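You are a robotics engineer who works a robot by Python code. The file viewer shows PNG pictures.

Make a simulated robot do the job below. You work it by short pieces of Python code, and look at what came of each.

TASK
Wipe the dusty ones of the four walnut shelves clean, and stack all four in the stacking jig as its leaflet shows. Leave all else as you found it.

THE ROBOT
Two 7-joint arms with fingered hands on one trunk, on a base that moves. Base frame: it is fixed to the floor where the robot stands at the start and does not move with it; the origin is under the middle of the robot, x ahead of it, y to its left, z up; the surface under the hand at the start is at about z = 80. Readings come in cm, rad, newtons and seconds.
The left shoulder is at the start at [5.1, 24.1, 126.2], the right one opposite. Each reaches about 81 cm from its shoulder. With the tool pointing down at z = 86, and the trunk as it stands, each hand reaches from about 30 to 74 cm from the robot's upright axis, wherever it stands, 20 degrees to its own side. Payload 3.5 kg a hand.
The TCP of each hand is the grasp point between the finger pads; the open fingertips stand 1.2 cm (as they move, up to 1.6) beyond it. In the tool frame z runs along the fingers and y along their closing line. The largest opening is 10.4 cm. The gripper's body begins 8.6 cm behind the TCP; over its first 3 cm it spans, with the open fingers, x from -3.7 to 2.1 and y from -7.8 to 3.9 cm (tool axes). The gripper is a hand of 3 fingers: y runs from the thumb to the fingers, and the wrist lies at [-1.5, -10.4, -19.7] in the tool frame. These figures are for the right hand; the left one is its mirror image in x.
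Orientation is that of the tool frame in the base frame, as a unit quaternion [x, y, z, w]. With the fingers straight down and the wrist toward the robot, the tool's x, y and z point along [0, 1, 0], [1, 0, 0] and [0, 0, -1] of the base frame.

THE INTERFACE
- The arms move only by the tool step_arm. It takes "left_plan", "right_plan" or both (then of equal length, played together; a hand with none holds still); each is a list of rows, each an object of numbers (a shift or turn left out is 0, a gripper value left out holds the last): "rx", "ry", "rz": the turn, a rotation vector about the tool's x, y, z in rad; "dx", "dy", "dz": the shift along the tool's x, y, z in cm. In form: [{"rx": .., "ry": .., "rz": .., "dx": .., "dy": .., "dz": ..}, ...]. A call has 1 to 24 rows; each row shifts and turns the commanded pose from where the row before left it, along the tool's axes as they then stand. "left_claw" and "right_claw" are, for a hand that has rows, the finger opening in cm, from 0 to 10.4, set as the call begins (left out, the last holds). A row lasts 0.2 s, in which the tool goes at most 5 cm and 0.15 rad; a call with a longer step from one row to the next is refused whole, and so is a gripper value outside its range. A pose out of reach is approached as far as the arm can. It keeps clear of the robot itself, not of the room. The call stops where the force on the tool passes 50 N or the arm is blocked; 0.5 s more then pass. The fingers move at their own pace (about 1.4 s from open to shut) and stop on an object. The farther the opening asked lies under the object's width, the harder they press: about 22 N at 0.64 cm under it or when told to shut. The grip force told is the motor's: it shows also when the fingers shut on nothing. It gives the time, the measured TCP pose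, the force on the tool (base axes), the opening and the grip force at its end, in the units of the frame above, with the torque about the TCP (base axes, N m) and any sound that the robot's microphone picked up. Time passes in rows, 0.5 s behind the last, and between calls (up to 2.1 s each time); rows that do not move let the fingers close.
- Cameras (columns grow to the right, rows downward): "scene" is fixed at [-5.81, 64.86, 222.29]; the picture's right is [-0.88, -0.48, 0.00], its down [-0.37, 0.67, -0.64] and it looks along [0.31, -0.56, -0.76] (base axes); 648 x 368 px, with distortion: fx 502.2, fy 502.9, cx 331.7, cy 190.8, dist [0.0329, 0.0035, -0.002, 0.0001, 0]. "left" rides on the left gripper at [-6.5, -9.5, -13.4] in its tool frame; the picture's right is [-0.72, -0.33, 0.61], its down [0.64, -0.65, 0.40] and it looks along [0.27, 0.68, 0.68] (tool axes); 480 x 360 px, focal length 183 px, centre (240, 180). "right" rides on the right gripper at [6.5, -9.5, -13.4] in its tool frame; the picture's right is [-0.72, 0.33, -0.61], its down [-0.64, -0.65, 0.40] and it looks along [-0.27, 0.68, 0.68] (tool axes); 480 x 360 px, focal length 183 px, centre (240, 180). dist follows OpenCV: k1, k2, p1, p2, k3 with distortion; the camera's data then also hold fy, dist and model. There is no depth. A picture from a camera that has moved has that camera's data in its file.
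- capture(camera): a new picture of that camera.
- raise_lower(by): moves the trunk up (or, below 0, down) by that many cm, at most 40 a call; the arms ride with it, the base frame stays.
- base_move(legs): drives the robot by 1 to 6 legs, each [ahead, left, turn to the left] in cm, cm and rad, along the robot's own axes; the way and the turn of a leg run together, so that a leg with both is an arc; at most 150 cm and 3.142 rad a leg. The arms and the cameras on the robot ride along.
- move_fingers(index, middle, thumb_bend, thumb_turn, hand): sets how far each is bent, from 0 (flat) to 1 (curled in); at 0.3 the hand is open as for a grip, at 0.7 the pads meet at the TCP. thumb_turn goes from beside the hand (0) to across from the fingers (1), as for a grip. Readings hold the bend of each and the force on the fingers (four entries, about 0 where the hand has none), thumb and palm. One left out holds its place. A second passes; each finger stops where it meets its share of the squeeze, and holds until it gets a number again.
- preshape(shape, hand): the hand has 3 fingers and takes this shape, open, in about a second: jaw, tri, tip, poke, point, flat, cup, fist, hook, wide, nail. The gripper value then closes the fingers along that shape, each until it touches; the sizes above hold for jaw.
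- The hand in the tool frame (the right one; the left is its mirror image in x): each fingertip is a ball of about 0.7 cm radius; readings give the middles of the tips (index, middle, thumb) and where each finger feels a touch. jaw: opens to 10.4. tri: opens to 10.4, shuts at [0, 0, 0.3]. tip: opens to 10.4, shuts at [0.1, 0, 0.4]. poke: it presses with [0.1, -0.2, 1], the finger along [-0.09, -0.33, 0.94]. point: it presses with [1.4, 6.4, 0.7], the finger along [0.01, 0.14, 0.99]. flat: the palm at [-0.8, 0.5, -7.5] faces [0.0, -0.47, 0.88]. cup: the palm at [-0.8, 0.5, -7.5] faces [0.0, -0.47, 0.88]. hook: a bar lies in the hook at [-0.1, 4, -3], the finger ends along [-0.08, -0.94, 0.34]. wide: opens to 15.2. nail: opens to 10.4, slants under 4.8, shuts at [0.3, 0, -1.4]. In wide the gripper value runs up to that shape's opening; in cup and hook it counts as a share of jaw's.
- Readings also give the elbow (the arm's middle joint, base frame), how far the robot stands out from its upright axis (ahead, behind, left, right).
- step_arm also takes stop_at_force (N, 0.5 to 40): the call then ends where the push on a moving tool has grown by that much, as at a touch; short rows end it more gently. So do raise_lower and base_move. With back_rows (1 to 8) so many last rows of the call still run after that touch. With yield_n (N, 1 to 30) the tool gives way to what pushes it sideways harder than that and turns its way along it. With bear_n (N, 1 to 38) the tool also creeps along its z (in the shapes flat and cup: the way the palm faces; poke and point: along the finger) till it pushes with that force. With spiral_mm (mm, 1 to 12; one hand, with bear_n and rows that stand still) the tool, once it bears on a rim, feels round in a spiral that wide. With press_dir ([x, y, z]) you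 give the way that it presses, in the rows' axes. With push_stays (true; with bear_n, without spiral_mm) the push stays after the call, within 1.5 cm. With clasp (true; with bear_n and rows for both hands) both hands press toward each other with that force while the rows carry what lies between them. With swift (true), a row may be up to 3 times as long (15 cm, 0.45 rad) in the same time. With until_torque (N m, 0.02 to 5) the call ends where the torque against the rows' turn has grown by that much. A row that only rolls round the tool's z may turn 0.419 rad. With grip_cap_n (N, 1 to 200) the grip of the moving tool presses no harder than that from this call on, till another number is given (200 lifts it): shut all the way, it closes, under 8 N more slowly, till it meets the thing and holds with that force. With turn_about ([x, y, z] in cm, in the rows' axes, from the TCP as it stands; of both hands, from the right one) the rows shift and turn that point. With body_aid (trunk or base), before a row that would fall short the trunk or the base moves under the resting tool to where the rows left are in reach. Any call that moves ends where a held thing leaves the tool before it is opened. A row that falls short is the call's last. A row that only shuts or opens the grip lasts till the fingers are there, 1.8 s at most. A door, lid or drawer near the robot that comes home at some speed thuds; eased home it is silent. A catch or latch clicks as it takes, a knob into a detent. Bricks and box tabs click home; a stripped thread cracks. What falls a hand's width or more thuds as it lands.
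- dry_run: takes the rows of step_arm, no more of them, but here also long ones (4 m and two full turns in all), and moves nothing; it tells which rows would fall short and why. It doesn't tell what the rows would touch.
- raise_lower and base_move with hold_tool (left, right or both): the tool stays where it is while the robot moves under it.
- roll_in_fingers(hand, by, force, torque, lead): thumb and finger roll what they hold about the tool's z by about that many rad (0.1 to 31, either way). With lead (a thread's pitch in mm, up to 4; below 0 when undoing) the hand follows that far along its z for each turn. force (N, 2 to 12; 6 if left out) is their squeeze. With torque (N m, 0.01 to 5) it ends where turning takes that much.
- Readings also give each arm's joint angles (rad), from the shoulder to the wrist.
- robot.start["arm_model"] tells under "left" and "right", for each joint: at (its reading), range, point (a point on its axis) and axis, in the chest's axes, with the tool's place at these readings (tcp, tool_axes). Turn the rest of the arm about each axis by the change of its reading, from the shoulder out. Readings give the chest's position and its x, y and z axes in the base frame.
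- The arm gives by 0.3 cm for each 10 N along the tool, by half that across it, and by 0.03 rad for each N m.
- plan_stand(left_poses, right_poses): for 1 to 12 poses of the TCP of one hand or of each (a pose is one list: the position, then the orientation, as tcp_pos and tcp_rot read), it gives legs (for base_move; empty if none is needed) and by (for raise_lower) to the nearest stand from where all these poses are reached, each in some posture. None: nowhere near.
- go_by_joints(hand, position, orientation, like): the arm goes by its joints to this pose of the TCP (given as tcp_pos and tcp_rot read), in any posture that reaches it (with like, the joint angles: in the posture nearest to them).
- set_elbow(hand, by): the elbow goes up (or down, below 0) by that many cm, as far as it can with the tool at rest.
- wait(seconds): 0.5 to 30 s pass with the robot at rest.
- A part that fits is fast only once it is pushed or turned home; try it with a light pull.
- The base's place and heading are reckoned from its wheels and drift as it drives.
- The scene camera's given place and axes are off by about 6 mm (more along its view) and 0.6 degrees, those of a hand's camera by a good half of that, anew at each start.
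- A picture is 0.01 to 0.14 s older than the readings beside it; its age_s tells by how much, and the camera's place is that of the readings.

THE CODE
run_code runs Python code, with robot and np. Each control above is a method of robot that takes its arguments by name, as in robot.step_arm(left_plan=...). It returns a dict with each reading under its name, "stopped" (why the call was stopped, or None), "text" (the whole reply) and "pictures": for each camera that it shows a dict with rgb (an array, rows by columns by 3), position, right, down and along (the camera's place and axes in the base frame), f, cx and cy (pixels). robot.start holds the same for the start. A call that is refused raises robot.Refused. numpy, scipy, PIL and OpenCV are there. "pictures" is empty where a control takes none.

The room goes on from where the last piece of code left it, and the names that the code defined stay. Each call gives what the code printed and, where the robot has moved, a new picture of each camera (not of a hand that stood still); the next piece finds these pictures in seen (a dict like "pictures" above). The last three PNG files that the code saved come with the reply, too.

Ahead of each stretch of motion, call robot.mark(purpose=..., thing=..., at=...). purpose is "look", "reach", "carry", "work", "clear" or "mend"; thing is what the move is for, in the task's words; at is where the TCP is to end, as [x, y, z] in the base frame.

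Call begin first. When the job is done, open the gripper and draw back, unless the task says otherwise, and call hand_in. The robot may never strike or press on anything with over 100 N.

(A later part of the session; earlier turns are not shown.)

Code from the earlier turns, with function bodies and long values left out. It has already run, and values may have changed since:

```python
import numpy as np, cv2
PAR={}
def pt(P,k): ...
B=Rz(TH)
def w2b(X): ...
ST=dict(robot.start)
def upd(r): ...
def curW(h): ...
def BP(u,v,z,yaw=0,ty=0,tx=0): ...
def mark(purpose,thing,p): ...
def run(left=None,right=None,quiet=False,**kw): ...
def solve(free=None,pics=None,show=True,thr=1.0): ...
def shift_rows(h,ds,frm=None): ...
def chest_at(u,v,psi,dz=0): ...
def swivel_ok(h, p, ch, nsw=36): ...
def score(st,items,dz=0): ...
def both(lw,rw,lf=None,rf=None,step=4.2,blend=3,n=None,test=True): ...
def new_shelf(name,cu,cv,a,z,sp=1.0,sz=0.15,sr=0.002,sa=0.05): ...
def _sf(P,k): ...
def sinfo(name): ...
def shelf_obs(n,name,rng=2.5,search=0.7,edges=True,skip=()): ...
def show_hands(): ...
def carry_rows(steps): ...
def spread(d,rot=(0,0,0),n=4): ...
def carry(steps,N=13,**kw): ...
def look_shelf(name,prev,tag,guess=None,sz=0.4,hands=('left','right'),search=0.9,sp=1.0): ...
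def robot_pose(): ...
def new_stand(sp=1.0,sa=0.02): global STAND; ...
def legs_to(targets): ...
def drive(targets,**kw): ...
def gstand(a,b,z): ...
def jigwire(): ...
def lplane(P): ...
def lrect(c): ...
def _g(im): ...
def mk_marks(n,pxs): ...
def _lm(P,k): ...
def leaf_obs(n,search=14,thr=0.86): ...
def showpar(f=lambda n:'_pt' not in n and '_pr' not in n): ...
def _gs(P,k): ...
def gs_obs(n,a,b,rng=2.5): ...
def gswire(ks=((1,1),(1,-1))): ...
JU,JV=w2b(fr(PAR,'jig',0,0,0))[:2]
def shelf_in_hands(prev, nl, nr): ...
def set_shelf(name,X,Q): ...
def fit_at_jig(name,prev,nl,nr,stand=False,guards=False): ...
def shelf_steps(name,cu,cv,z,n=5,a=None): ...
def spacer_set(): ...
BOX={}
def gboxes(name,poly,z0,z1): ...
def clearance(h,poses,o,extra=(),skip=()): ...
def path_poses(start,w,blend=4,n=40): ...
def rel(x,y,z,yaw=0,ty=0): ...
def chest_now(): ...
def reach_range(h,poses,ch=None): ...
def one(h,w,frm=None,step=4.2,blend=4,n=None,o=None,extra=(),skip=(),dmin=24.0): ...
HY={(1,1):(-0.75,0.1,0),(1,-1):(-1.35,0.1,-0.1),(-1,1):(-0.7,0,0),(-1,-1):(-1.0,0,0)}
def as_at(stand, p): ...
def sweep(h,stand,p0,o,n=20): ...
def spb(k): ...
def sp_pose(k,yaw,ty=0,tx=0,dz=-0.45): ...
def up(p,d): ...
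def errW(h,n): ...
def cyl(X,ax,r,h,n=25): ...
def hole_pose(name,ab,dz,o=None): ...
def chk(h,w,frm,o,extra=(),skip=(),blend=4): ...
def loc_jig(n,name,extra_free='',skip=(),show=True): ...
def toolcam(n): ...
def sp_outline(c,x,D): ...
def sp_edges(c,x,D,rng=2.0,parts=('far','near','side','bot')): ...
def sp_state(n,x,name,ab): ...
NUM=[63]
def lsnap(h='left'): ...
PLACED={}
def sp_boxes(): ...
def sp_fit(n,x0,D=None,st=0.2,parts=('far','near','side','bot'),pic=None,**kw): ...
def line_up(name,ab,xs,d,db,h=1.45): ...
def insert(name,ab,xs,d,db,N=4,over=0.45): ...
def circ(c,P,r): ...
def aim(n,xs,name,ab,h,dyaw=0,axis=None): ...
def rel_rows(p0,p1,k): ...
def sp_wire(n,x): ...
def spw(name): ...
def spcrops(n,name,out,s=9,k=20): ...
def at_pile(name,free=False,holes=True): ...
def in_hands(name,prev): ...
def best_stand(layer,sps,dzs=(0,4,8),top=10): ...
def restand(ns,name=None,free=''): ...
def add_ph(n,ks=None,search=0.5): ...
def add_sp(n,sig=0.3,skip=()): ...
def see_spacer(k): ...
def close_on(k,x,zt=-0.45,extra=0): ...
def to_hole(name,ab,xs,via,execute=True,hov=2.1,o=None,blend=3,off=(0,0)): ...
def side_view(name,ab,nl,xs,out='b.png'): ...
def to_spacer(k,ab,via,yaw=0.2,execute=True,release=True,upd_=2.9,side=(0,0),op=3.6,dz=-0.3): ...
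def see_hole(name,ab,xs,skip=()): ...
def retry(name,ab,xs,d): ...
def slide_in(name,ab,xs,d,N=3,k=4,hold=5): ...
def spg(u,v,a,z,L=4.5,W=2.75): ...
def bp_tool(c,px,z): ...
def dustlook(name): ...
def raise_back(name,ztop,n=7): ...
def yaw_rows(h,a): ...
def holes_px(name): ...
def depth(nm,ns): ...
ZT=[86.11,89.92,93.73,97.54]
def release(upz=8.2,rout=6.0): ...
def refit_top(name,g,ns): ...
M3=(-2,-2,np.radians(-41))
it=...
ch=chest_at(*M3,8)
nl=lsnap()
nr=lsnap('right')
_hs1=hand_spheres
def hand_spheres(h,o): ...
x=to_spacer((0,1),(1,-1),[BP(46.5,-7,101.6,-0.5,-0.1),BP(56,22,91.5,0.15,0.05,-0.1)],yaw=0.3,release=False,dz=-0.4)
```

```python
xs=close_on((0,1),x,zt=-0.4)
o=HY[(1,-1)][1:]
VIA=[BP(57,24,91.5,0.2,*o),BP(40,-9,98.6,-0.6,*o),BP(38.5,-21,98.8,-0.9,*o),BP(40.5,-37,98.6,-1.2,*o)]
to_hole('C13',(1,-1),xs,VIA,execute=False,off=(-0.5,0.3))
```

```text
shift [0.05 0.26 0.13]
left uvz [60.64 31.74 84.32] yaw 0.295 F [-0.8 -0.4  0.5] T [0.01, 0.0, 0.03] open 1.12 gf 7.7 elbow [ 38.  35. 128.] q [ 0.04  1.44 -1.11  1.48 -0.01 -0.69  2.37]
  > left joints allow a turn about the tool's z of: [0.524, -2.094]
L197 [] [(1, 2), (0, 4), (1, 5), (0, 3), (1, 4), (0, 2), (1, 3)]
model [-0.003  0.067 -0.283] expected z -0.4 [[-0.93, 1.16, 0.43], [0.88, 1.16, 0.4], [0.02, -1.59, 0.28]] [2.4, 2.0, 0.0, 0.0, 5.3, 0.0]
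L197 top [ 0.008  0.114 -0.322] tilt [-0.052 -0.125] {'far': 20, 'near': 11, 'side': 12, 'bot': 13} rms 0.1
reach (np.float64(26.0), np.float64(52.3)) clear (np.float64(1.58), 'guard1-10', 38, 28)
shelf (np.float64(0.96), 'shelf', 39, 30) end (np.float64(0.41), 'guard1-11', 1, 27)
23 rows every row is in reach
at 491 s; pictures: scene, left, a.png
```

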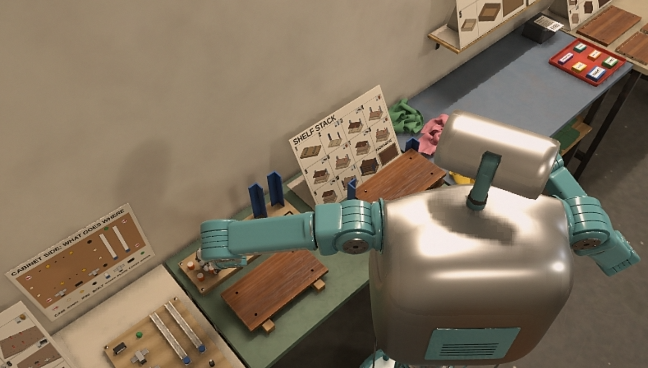

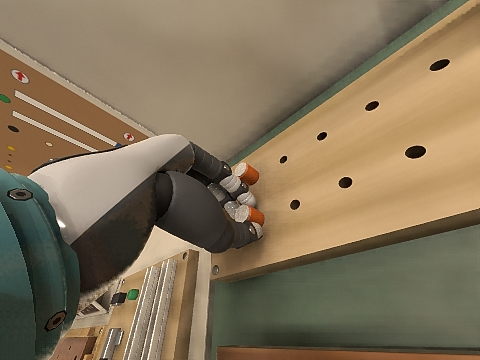

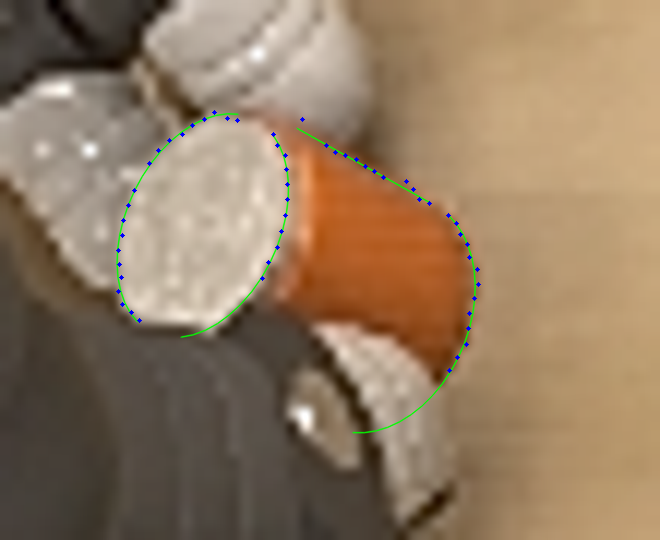

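```python
xs,d,db,ax=to_hole('C13',(1,-1),xs,VIA,off=(-0.3,0.25),hov=2.3)
nl='L%d'%NUM[0];side_view('C13',(1,-1),nl,xs)
```

```text
reach (np.float64(26.0), np.float64(52.3)) clear (np.float64(1.44), 'guard1-10', 38, 28)
shelf (np.float64(1.16), 'shelf', 39, 30) end (np.float64(0.33), 'guard1-11', 1, 26)
23 rows every row is in reach
left uvz [ 43.71 -41.72  98.17] yaw -1.248 F [-0.1 -1.   0.1] T [0.01, 0.03, -0.04] open 1.09 gf 8.4 elbow [ 38.  -2. 119.] q [ 1.04  0.17 -1.18  1.13  0.58 -0.86  0.46]
  > left joints allow a turn about the tool's z of: [0.873, -1.222]
L198 6 [(-1, -1, 0.43, 0.01), (1, -1, 0.41, 0.02)] [0, 4] tcp [ 43.71 -41.77  98.13]
L198 top [-0.066  0.141 -0.322] tilt [-0.001 -0.058] {'far': 20, 'near': 8, 'side': 13, 'bot': 5} rms 0.11
[[-0.93, 1.16, 0.43], [0.89, 1.11, 0.38], [0.02, -1.59, 0.28]] [4.5, 3.6, 0.1, 0.0, 7.0, 0.0]
  seen hole offset [-0.027 -0.003  0.   ]
  hole-tip (uvz) [ 0.367 -0.091 -1.622] hole-bottom [ 0.428 -0.132 -2.519] axis [ 0.068 -0.046 -0.997]
rms 0.17 5
R199 3 [(-1, -1, 0.39, 0.03)] [0, 8] tcp [ 15.85 -48.09 101.82]
at 496 s; pictures: scene, left, a.png, b.png
```

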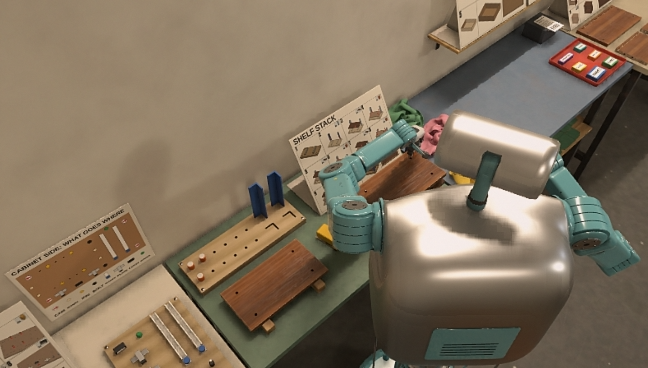

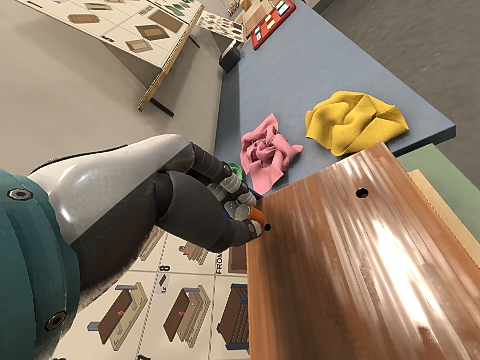

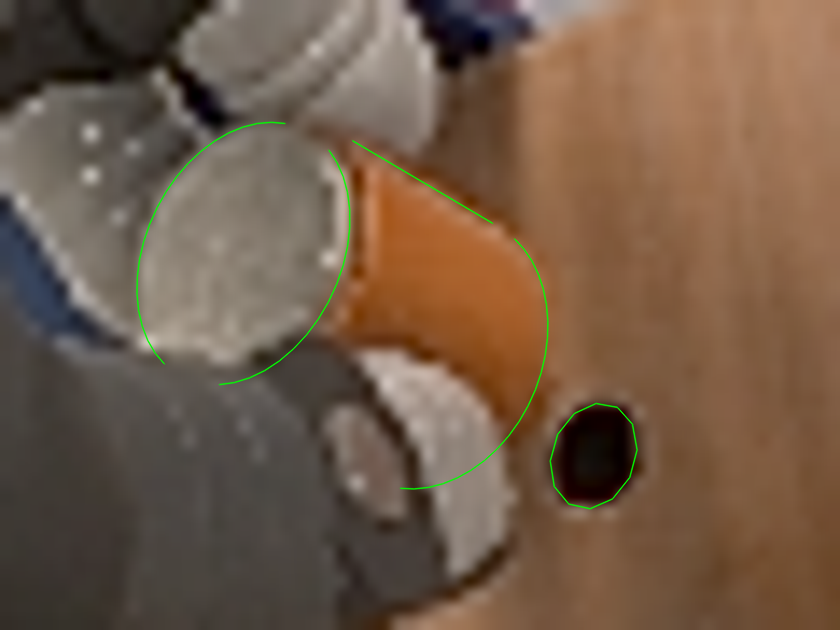

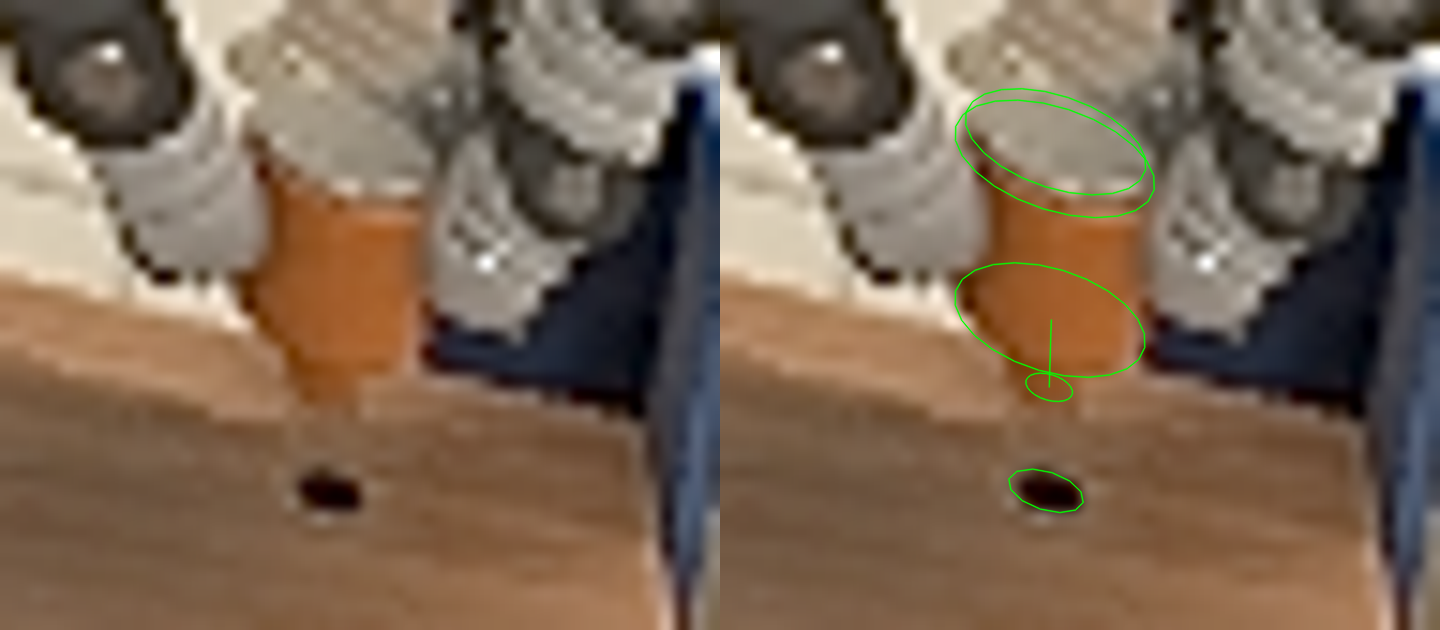

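```python
xs,d,db,ax=line_up('C13',(1,-1),xs,d+[-0.03,-0.01,0],db,h=1.45)
nl='L%d'%NUM[0];side_view('C13',(1,-1),nl,xs)
```

```text
left uvz [ 44.21 -41.77  97.19] yaw -1.25 F [ 0.2  0.4 -0.7] T [-0.05, -0.02, 0.02] open 1.09 gf 8.2 elbow [ 37.  -1. 118.] q [ 1.03  0.16 -1.18  1.09  0.58 -0.82  0.44]
  > left joints allow a turn about the tool's z of: [0.698, -1.222]
L200 6 [(-1, -1, 0.43, 0.01)] [0, 5] tcp [ 44.23 -41.77  97.04]
L200 top [-0.074  0.141 -0.322] tilt [ 0.001 -0.067] {'far': 20, 'near': 8, 'side': 13, 'bot': 10} rms 0.1
[[-0.93, 1.16, 0.43], [0.89, 1.11, 0.38], [0.02, -1.59, 0.28]] [4.4, 3.6, 0.1, 0.0, 7.1, 0.0]
  hole-tip (uvz) [-0.147 -0.11  -0.535] hole-bottom [-0.084 -0.146 -1.432] axis [ 0.07  -0.04  -0.997]
rms 0.229 5
R201 3 [(-1, -1, 0.39, 0.02)] [0, 8] tcp [ 15.85 -48.08 101.8 ]
at 497 s; pictures: scene, left, a.png, b.png
```

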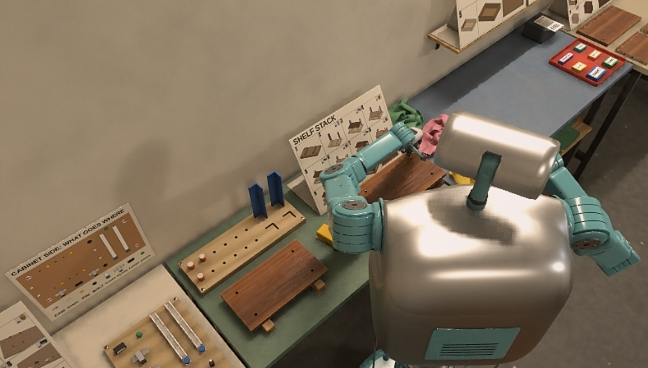

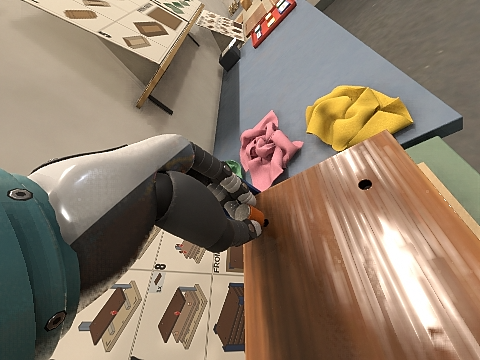

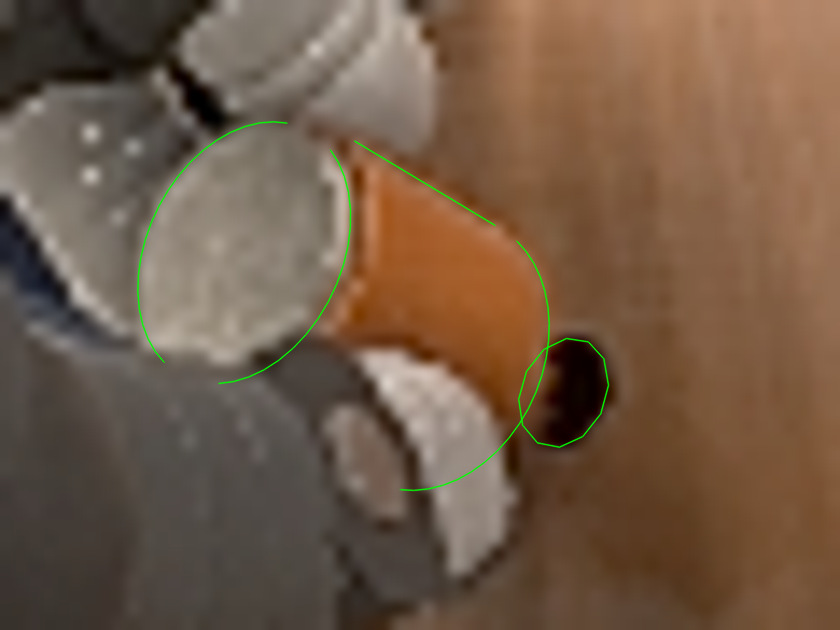

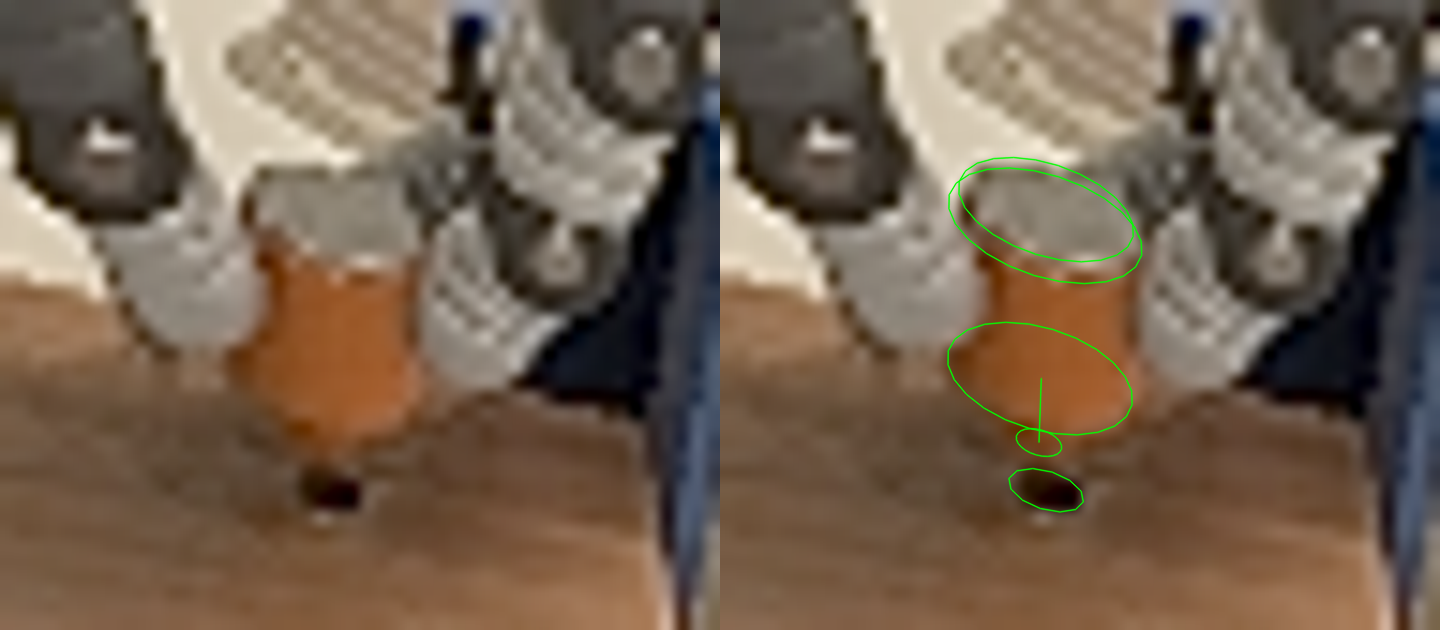

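```python
xs,d,db,ax=insert('C13',(1,-1),xs,np.array([-0.12,-0.07,0]),db,over=0.55)
nl='L%d'%NUM[0];side_view('C13',(1,-1),nl,xs)
```

```text
STOPPED: stopped in row 9 (left hand): the force on the tool changed by as much as was asked; the commanded pose now lies on the row's line, as far along as the tool got
left uvz [ 44.26 -41.94  95.75] yaw -1.252 F [-0.8 -1.3  1.5] T [-0.02, -0.03, 0.0] open 1.08 gf 8.2 elbow [ 38.  -2. 118.] q [ 1.01  0.14 -1.18  1.04  0.57 -0.78  0.43]
  > left joints allow a turn about the tool's z of: [0.698, -1.222]
  > stopped in row 9 (left hand): the force on the tool changed by as much as was asked; the commanded pose now lies on the row's line, as far along as the tool got
L202 5 [(-1, -1, 0.44, 0.02)] [0, 0] tcp [ 44.16 -41.85  95.61]
L202 top [-0.061  0.227 -0.322] tilt [-0.02  -0.082] {'far': 19, 'near': 10, 'side': 14, 'bot': 4} rms 0.12
[[-0.93, 1.16, 0.43], [0.89, 1.11, 0.38], [0.08, -1.52, 0.29]] [5.5, 4.3, 0.0, 0.0, 7.5, 0.0]
  hole-tip (uvz) [-0.041  0.028  0.891] hole-bottom [ 0.002 -0.001 -0.008] axis [ 0.047 -0.033 -0.998]
rms 0.185 5
R203 2 [(-1, -1, 0.4, 0.01)] [0, 10] tcp [ 15.8  -48.11 101.83]
at 499 s; pictures: scene, left, a.png, b.png
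```

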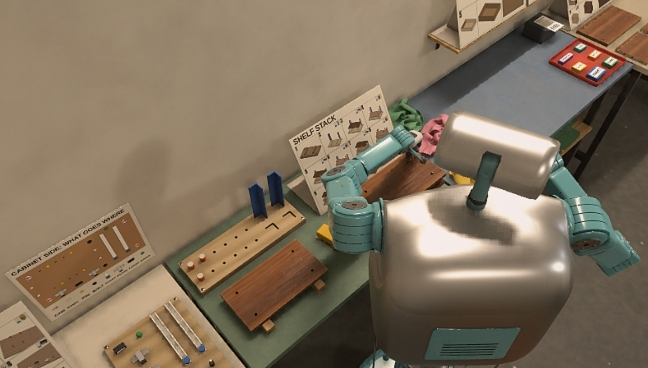

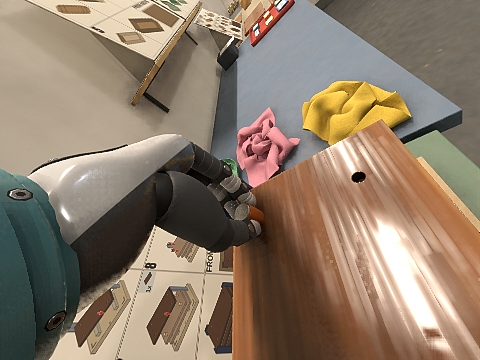

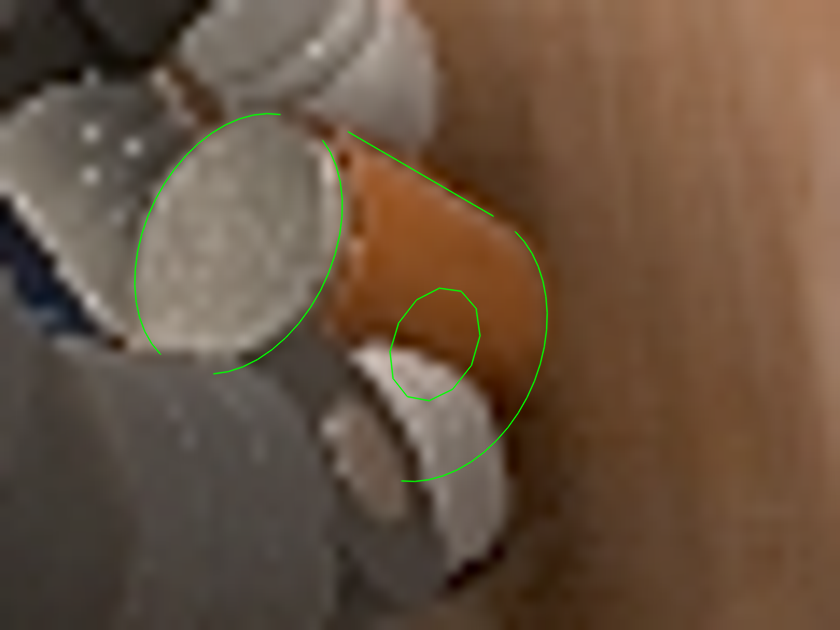

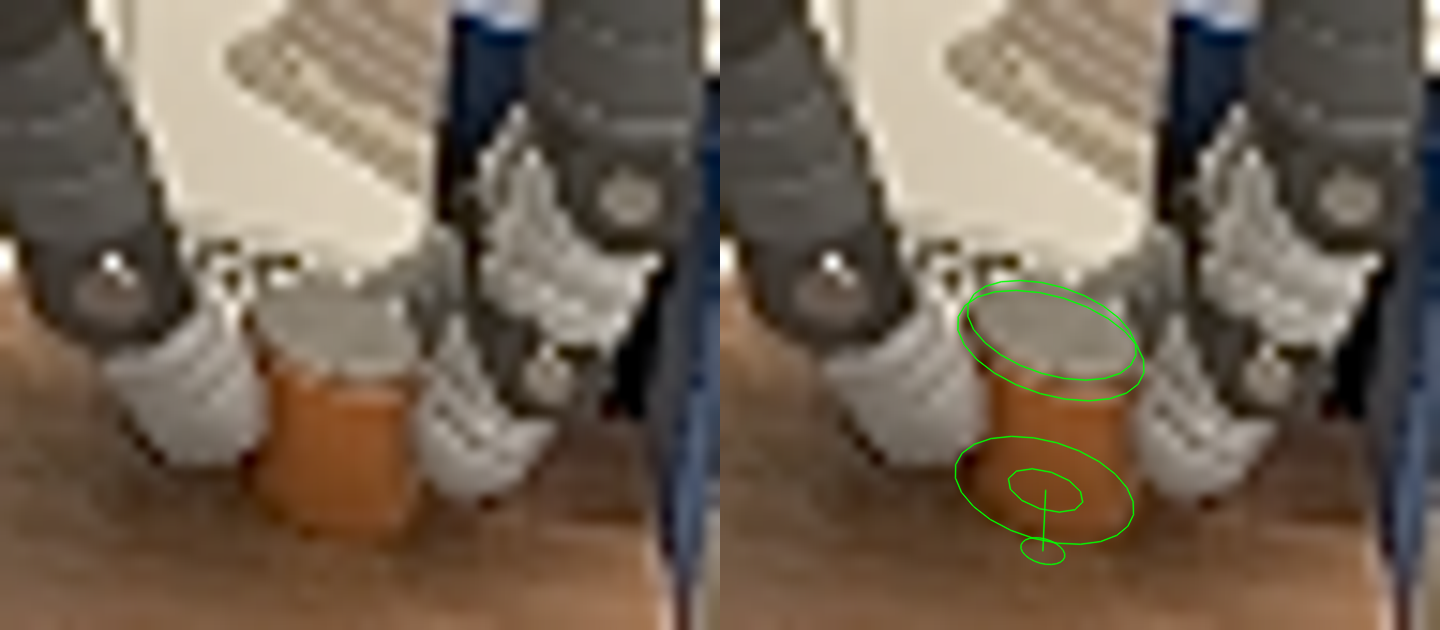

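```python
import inspect
PLACED[(2,1,-1)]=w2b(pt(PAR,('sf','C13','h',1,-1)))
print(PLACED, w2b(curW('left')[0]))
via=[BP(40,-36,98.8,-1.2,0.06,-0.12),BP(38,-20,98.6,-0.9,0.1,-0.05),BP(40,-8,98,-0.6,0.1),BP(57,26,90.5,0.2,0.1)]
to_spacer((1,1),(1,1),via,yaw=0.3,side=(-0.1,0.25),op=3.0,execute=False,dz=-0.25)
```

```text
{(2, 1, -1): array([ 44.24525425, -42.12476382,  93.74761755])} [ 44.26192124 -41.94107761  95.75      ]
start (np.float64(1.15), 'guard1-10', 0, 6)
reach (np.float64(26.7), np.float64(50.1)) clear (np.float64(1.17), 'spc11', 38, 6)
down (np.float64(0.61), 'board', 4, 0)
29 rows every row is in reach
at 499 s; pictures: scene
```

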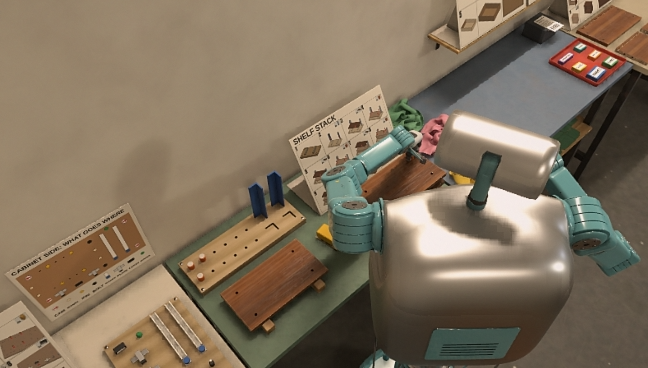

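```python
x=to_spacer((1,1),(1,1),via,yaw=0.3,side=(-0.1,0.25),op=3.0,dz=-0.25);print(x)
```

```text
start (np.float64(1.15), 'guard1-10', 0, 6)
reach (np.float64(26.7), np.float64(50.1)) clear (np.float64(1.17), 'spc11', 38, 6)
down (np.float64(0.61), 'board', 4, 0)
29 rows every row is in reach
left uvz [65.57 31.34 84.43] yaw 0.292 F [ 0.2 -0.8  0. ] T [0.01, 0.0, 0.01] open 3.36 gf 0.0 elbow [ 38.  34. 126.] q [ 0.18  1.35 -1.    1.22  0.51 -0.55  1.69]
  > left joints allow a turn about the tool's z of: [0.524, -1.396]
L204 [(1, 1)] [(0, 1), (1, 2), (0, 3), (1, 4), (0, 2), (1, 3)]
L204 [] [(0, 1), (1, 2), (0, 3), (1, 4), (0, 2), (1, 3)]
rms 0.062 6
L204 top [ 0.139  0.614 -0.121] tilt [-0.097 -0.   ] {'far': 21, 'near': 18, 'side': 12, 'bot': 22} rms 0.1
model [ 0.133  0.6   -0.121] tcp [65.49 31.28 84.44]
[ 0.13919869  0.61420834 -0.12091989 -0.09744079 -0.00031343]
at 508 s; pictures: scene, left, a.png
```

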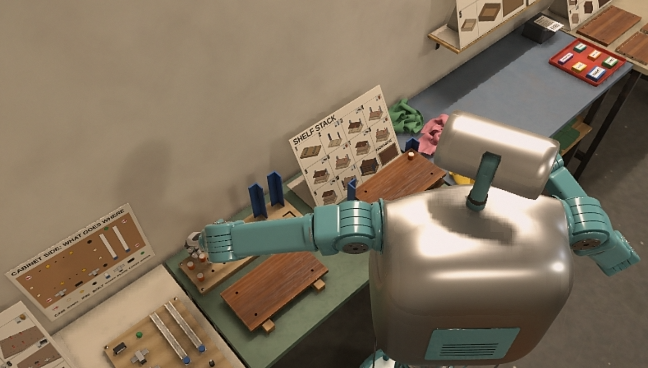

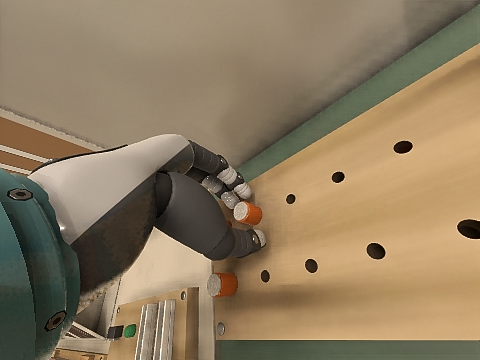

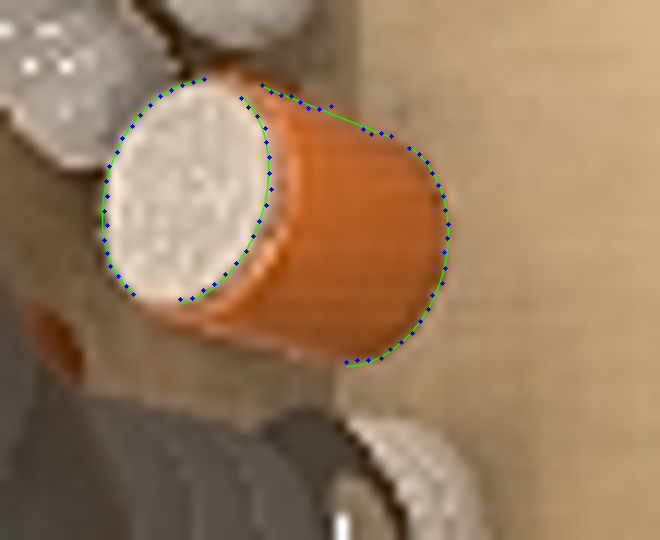

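```python
xs=close_on((1,1),x);print(xs)
VIA=[BP(63.0,29.3,89.7,0.25,0.1),BP(56,22,92.5,0.0,0.1),BP(41,-6,98.8,-0.6,0.1),BP(40,-16,98.8,-0.72,0.1)]
to_hole('C13',(1,1),xs,VIA,execute=False,hov=2.2)
print(w2b(pt(PAR,('sf','C13','h',1,1))))
```

```text
shift [0.1  0.48 0.33]
left uvz [66.03 31.67 84.14] yaw 0.291 F [ 2.2 -0.1 -0.1] T [0.0, 0.01, 0.01] open 1.0 gf 5.9 elbow [ 38.  33. 125.] q [ 0.2   1.34 -1.    1.19  0.52 -0.53  1.66]
  > left joints allow a turn about the tool's z of: [0.349, -1.222]
L205 [] [(0, 1), (1, 2), (0, 3), (1, 4), (0, 2), (1, 3)]
model [ 0.061  0.195 -0.37 ] expected z -0.45 [[-0.97, 1.1, 0.49], [0.92, 1.18, 0.45], [0.05, -1.6, 0.29]] [4.5, 2.6, 0.0, 0.0, 5.3, 0.0]
L205 top [ 0.037  0.096 -0.397] tilt [-0.077  0.009] {'far': 19, 'near': 12, 'side': 13, 'bot': 15} rms 0.11
[ 0.03719937  0.09619976 -0.39667926 -0.07664759  0.00872861]
reach (np.float64(25.8), np.float64(49.9)) clear (np.float64(1.65), 'guard111', 38, 7)
shelf (np.float64(0.98), 'shelf', 39, 30) end (np.float64(1.83), 'guard111', 0, 6)
19 rows every row is in reach
[ 44.36106083 -20.14808235  93.75044046]
at 509 s; pictures: scene, left, a.png
```

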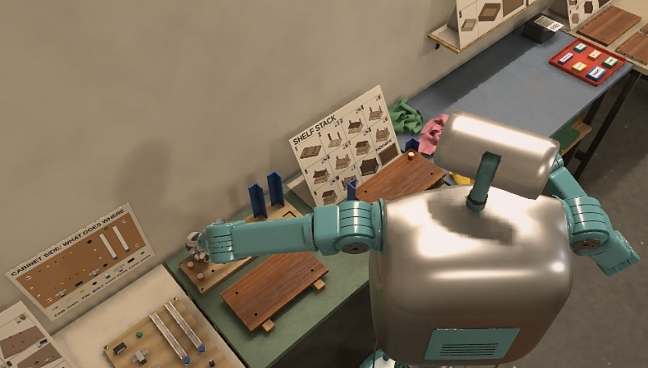

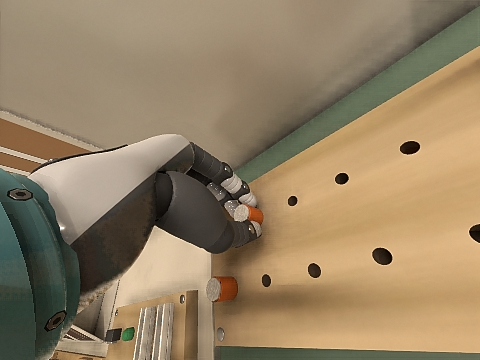

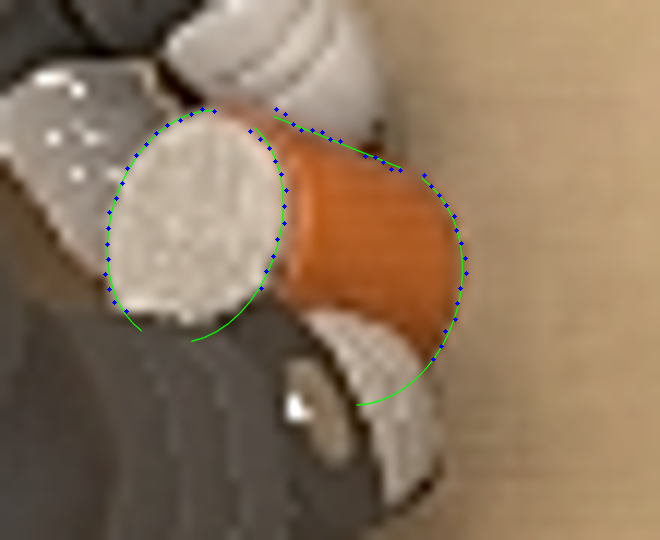

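```python
xs,d,db,ax=to_hole('C13',(1,1),xs,VIA,hov=2.2)
```

```text
reach (np.float64(25.8), np.float64(49.9)) clear (np.float64(1.65), 'guard111', 38, 7)
shelf (np.float64(0.98), 'shelf', 39, 30) end (np.float64(1.83), 'guard111', 0, 6)
19 rows every row is in reach
left uvz [ 44.41 -20.01  97.87] yaw -0.751 F [ 0.8 -0.4 -0.4] T [0.01, -0.02, -0.02] open 1.04 gf 6.0 elbow [ 40.  14. 115.] q [ 0.71  0.64 -1.03  1.96  0.3  -1.47  0.99]
  > left joints allow a turn about the tool's z of: [3.665, -1.92]
L206 13 [(-1, -1, 0.42, 0.02), (-1, 1, 0.45, 0.01), (1, 1, 0.41, 0.01)] [13, 14] tcp [ 44.38 -20.13  97.72]
L206 top [ 0.016  0.089 -0.397] tilt [-0.04   0.001] {'far': 12, 'near': 10, 'side': 14, 'bot': 11} rms 0.12
[[-0.97, 1.1, 0.49], [0.89, 1.17, 0.39], [0.05, -1.6, 0.29]] [4.3, 2.7, 0.0, 0.0, 6.6, 0.0]
  seen hole offset [-0.013  0.012  0.   ]
  hole-tip (uvz) [-0.176 -0.074 -1.273] hole-bottom [-0.144 -0.034 -2.172] axis [ 0.035  0.044 -0.998]
at 513 s; pictures: scene, left, a.png
```

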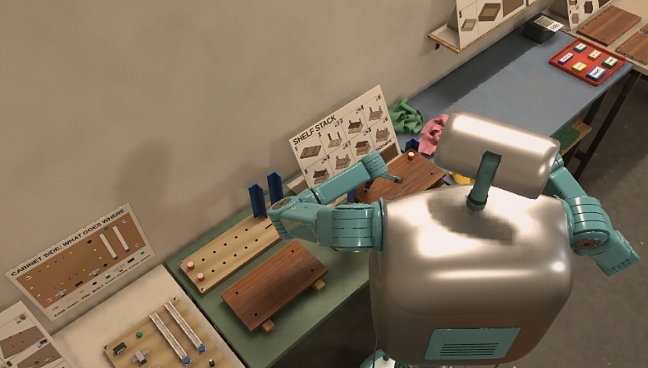

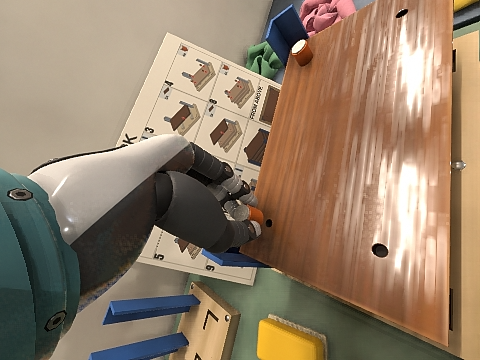

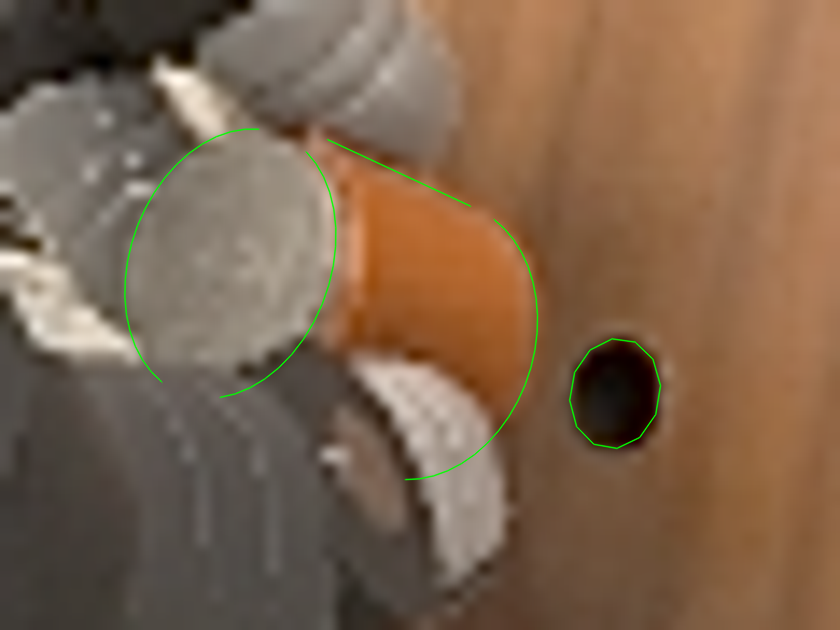

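```python
xs,d,db,ax=line_up('C13',(1,1),xs,d,db,h=1.4)
```

```text
left uvz [ 44.3  -20.19  97.  ] yaw -0.749 F [-0.5 -0.3 -1. ] T [-0.02, -0.01, -0.02] open 1.04 gf 5.7 elbow [ 40.  14. 115.] q [ 0.7   0.63 -1.03  1.95  0.28 -1.45  0.99]
  > left joints allow a turn about the tool's z of: [3.665, -0.873]
L207 12 [(-1, -1, 0.42, 0.01), (-1, 1, 0.45, 0.01)] [13, 15] tcp [ 44.19 -20.23  97.19]
L207 top [ 0.021  0.067 -0.397] tilt [-0.051 -0.011] {'far': 14, 'near': 10, 'side': 14, 'bot': 14} rms 0.15
[[-0.87, 1.14, 0.57], [0.89, 1.17, 0.39], [0.05, -1.6, 0.29]] [4.7, 2.3, 0.0, 0.1, 6.4, 0.0]
  hole-tip (uvz) [ 0.072  0.018 -0.742] hole-bottom [ 0.091  0.053 -1.641] axis [ 0.021  0.039 -0.999]
at 514 s; pictures: scene, left, a.png
```

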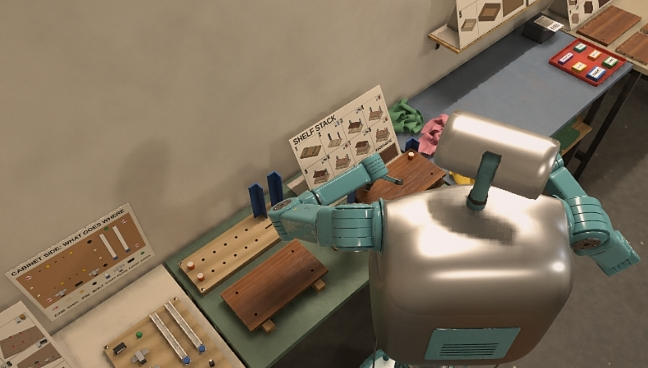

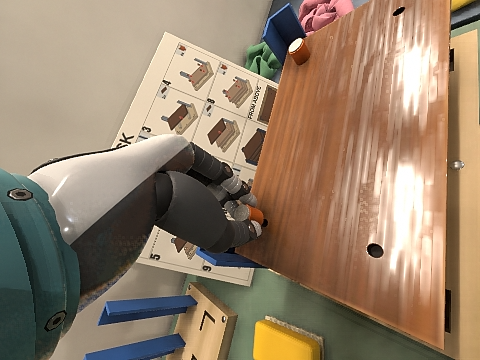

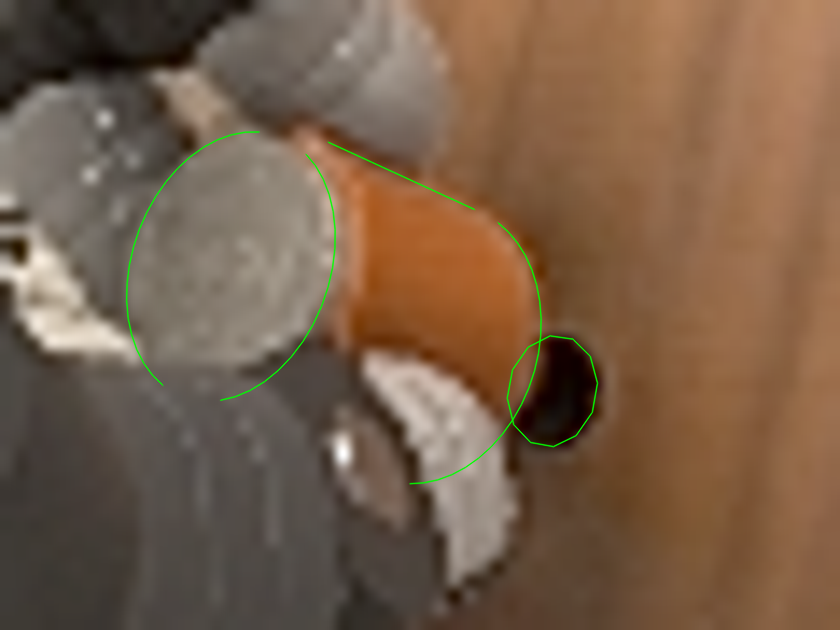

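```python
xs,d,db,ax=insert('C13',(1,1),xs,np.array([0.0,0.03]),db+np.array([0,0,0.1]),over=0.55)
```

```text
STOPPED: stopped in row 9 (left hand): the force on the tool changed by as much as was asked; the commanded pose now lies on the row's line, as far along as the tool got
left uvz [ 44.3  -20.13  95.56] yaw -0.751 F [-0.1 -0.4  1.3] T [0.02, -0.03, 0.03] open 1.07 gf 7.4 elbow [ 40.  14. 114.] q [ 0.68  0.62 -1.04  1.92  0.25 -1.42  1.  ]
  > left joints allow a turn about the tool's z of: [3.665, -1.396]
  > stopped in row 9 (left hand): the force on the tool changed by as much as was asked; the commanded pose now lies on the row's line, as far along as the tool got
L208 13 [(-1, 1, 0.45, 0.01)] [14, 15] tcp [ 44.25 -20.18  95.55]
L208 top [ 0.062  0.039 -0.397] tilt [-0.05   0.052] {'far': 15, 'near': 9, 'side': 13, 'bot': 6} rms 0.11
[[-0.9, 0.99, 0.51], [0.89, 1.17, 0.39], [0.05, -1.6, 0.29]] [5.2, 3.0, 0.1, 0.0, 7.3, 0.0]
  hole-tip (uvz) [-0.16   0.034  0.891] hole-bottom [-0.094  0.038 -0.006] axis [ 0.074  0.004 -0.997]
at 516 s; pictures: scene, left, a.png
```

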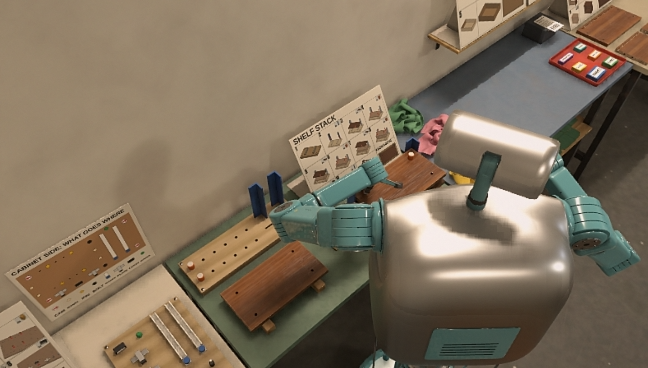

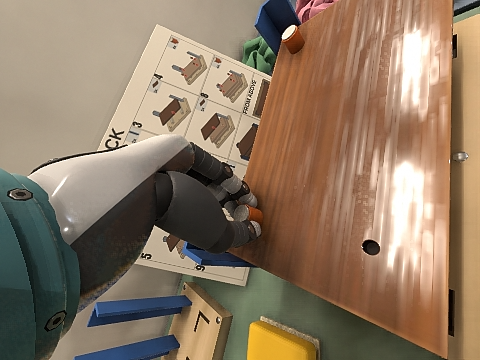

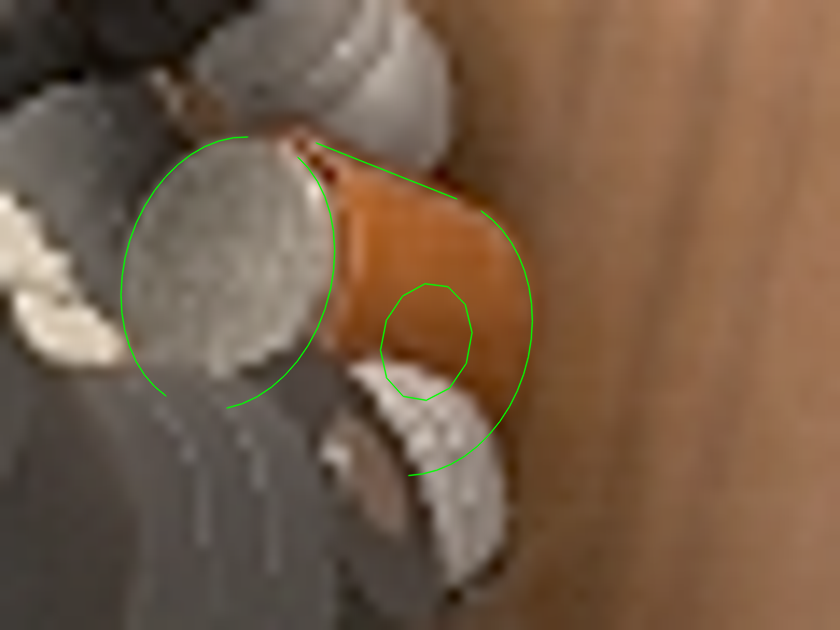

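```python
PLACED[(2,1,1)]=w2b(pt(PAR,('sf','C13','h',1,1)))
via=[BP(41,-16,98.8,-0.7,0.1),BP(41,-6,98,-0.55,0.07),BP(54,28,90.5,0.2,0.0)]
to_spacer((0,0),(-1,-1),via,yaw=0.3,side=(-0.1,0.0),op=3.4,dz=-0.25,execute=False)
```

```text
start (np.float64(1.4), 'spcP(2, 1, 1)', 1, 0)
reach (np.float64(26.1), np.float64(47.8)) clear (np.float64(0.66), 'guard110', 2, 28)
down (np.float64(0.67), 'board', 4, 0)
24 rows every row is in reach
at 516 s; pictures: scene
```

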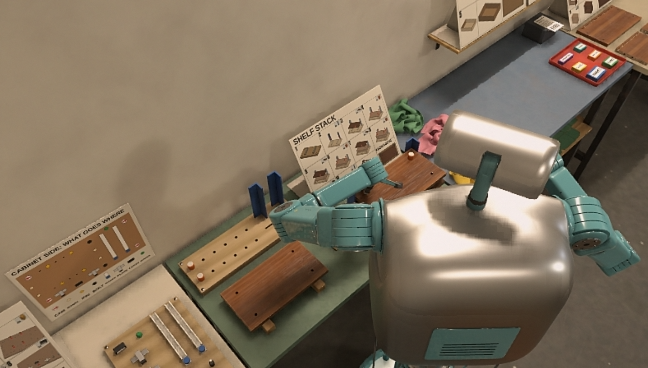

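```python
via=[BP(39.5,-18,98.8,-0.7,0.1),BP(40,-6,98,-0.55,0.07),BP(54,28,90.5,0.2,0.0)]
to_spacer((0,0),(-1,-1),via,yaw=0.3,side=(-0.1,0.0),op=3.4,dz=-0.25,execute=False)
x=to_spacer((0,0),(-1,-1),via,yaw=0.3,side=(-0.1,0.0),op=3.4,dz=-0.25);print(x)
```

```text
start (np.float64(1.43), 'spcP(2, 1, 1)', 1, 0)
reach (np.float64(25.6), np.float64(47.8)) clear (np.float64(1.18), 'spc00', 38, 6)
down (np.float64(0.67), 'board', 4, 0)
25 rows every row is in reach
start (np.float64(1.43), 'spcP(2, 1, 1)', 1, 0)
reach (np.float64(25.6), np.float64(47.8)) clear (np.float64(1.18), 'spc00', 38, 6)
down (np.float64(0.67), 'board', 4, 0)
25 rows every row is in reach
left uvz [60.24 36.08 84.63] yaw 0.294 F [-0.2  0.7  0.2] T [-0.01, 0.02, 0.02] open 3.59 gf 0.0 elbow [ 38.  36. 129.] q [-0.05  1.51 -1.1   1.35 -0.03 -0.37  2.49]
  > left joints allow a turn about the tool's z of: [0.0, -1.92]
L209 [(0, 0)] [(0, 1), (1, 2), (1, 1), (0, 3), (1, 4), (0, 2), (1, 3)]
L209 [(0, 0)] [(0, 1), (1, 2), (1, 1), (0, 3), (1, 4), (0, 2), (1, 3)]
rms 0.069 8
L209 top [-0.071  0.435  0.155] tilt [0.003 0.002] {'far': 21, 'near': 18, 'side': 9, 'bot': 21} rms 0.1
model [-0.078  0.39   0.155] tcp [60.06 35.85 84.73]
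[-0.0710152   0.43452418  0.15529459  0.00293601  0.00227472]
at 523 s; pictures: scene, left, a.png
```

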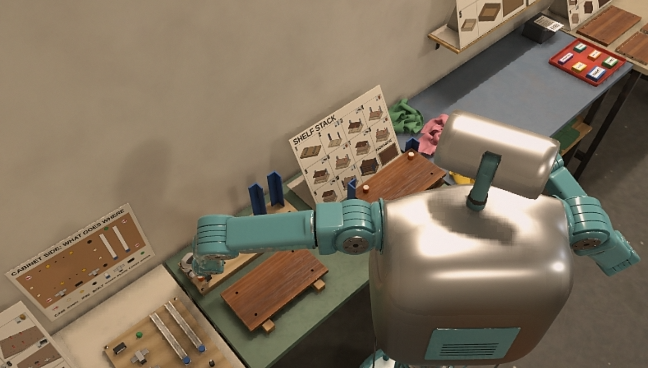

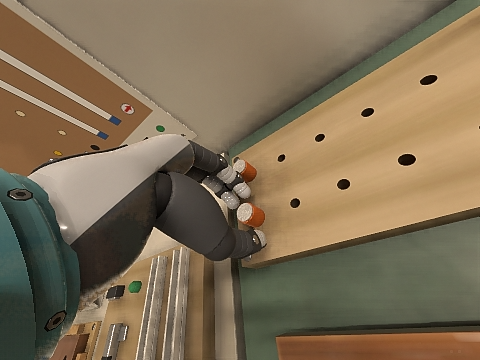

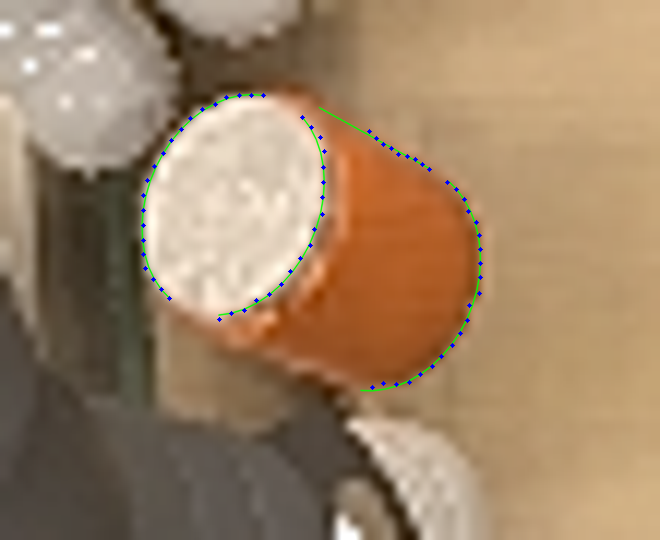

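```python
xs=close_on((0,0),x);print(xs)
VIA=[BP(56,27,90.5,0.2),BP(39,-8,98.6,-0.6),BP(36.5,-22,98.7,-0.85),BP(35,-36,98.7,-1.0)]
to_hole('C13',(-1,-1),xs,VIA,execute=False,hov=2.2)
print(w2b(pt(PAR,('sf','C13','h',-1,-1))))
```

```text
shift [-0.06  0.3   0.61]
left uvz [60.53 36.03 84.09] yaw 0.292 F [-0.3  0.3 -0.8] T [-0.01, -0.02, 0.02] open 1.28 gf 5.1 elbow [ 38.  35. 129.] q [-0.04  1.48 -1.09  1.32 -0.02 -0.36  2.46]
  > left joints allow a turn about the tool's z of: [0.0, -1.745]
L210 [] [(0, 1), (1, 2), (1, 1), (0, 3), (1, 4), (0, 2), (1, 3)]
model [ 0.066  0.158 -0.514] expected z -0.45 [[-0.79, 1.15, 0.39], [0.89, 1.16, 0.36], [0.05, -1.67, 0.29]] [2.5, 2.5, 0.0, 0.0, 4.6, 0.0]
L210 top [ 0.064  0.129 -0.493] tilt [ 0.002 -0.004] {'far': 21, 'near': 11, 'side': 9, 'bot': 12} rms 0.13
[ 0.06447559  0.12947872 -0.49267901  0.00162033 -0.00410457]
reach (np.float64(25.5), np.float64(50.9)) clear (np.float64(3.72), 'guard110', 25, 27)
shelf (np.float64(0.87), 'shelf', 39, 30) end (np.float64(5.19), 'spcP(2, 1, -1)', 1, 27)
24 rows every row is in reach
[ 34.63456512 -42.07412008  93.74749633]
at 526 s; pictures: scene, left, a.png
```

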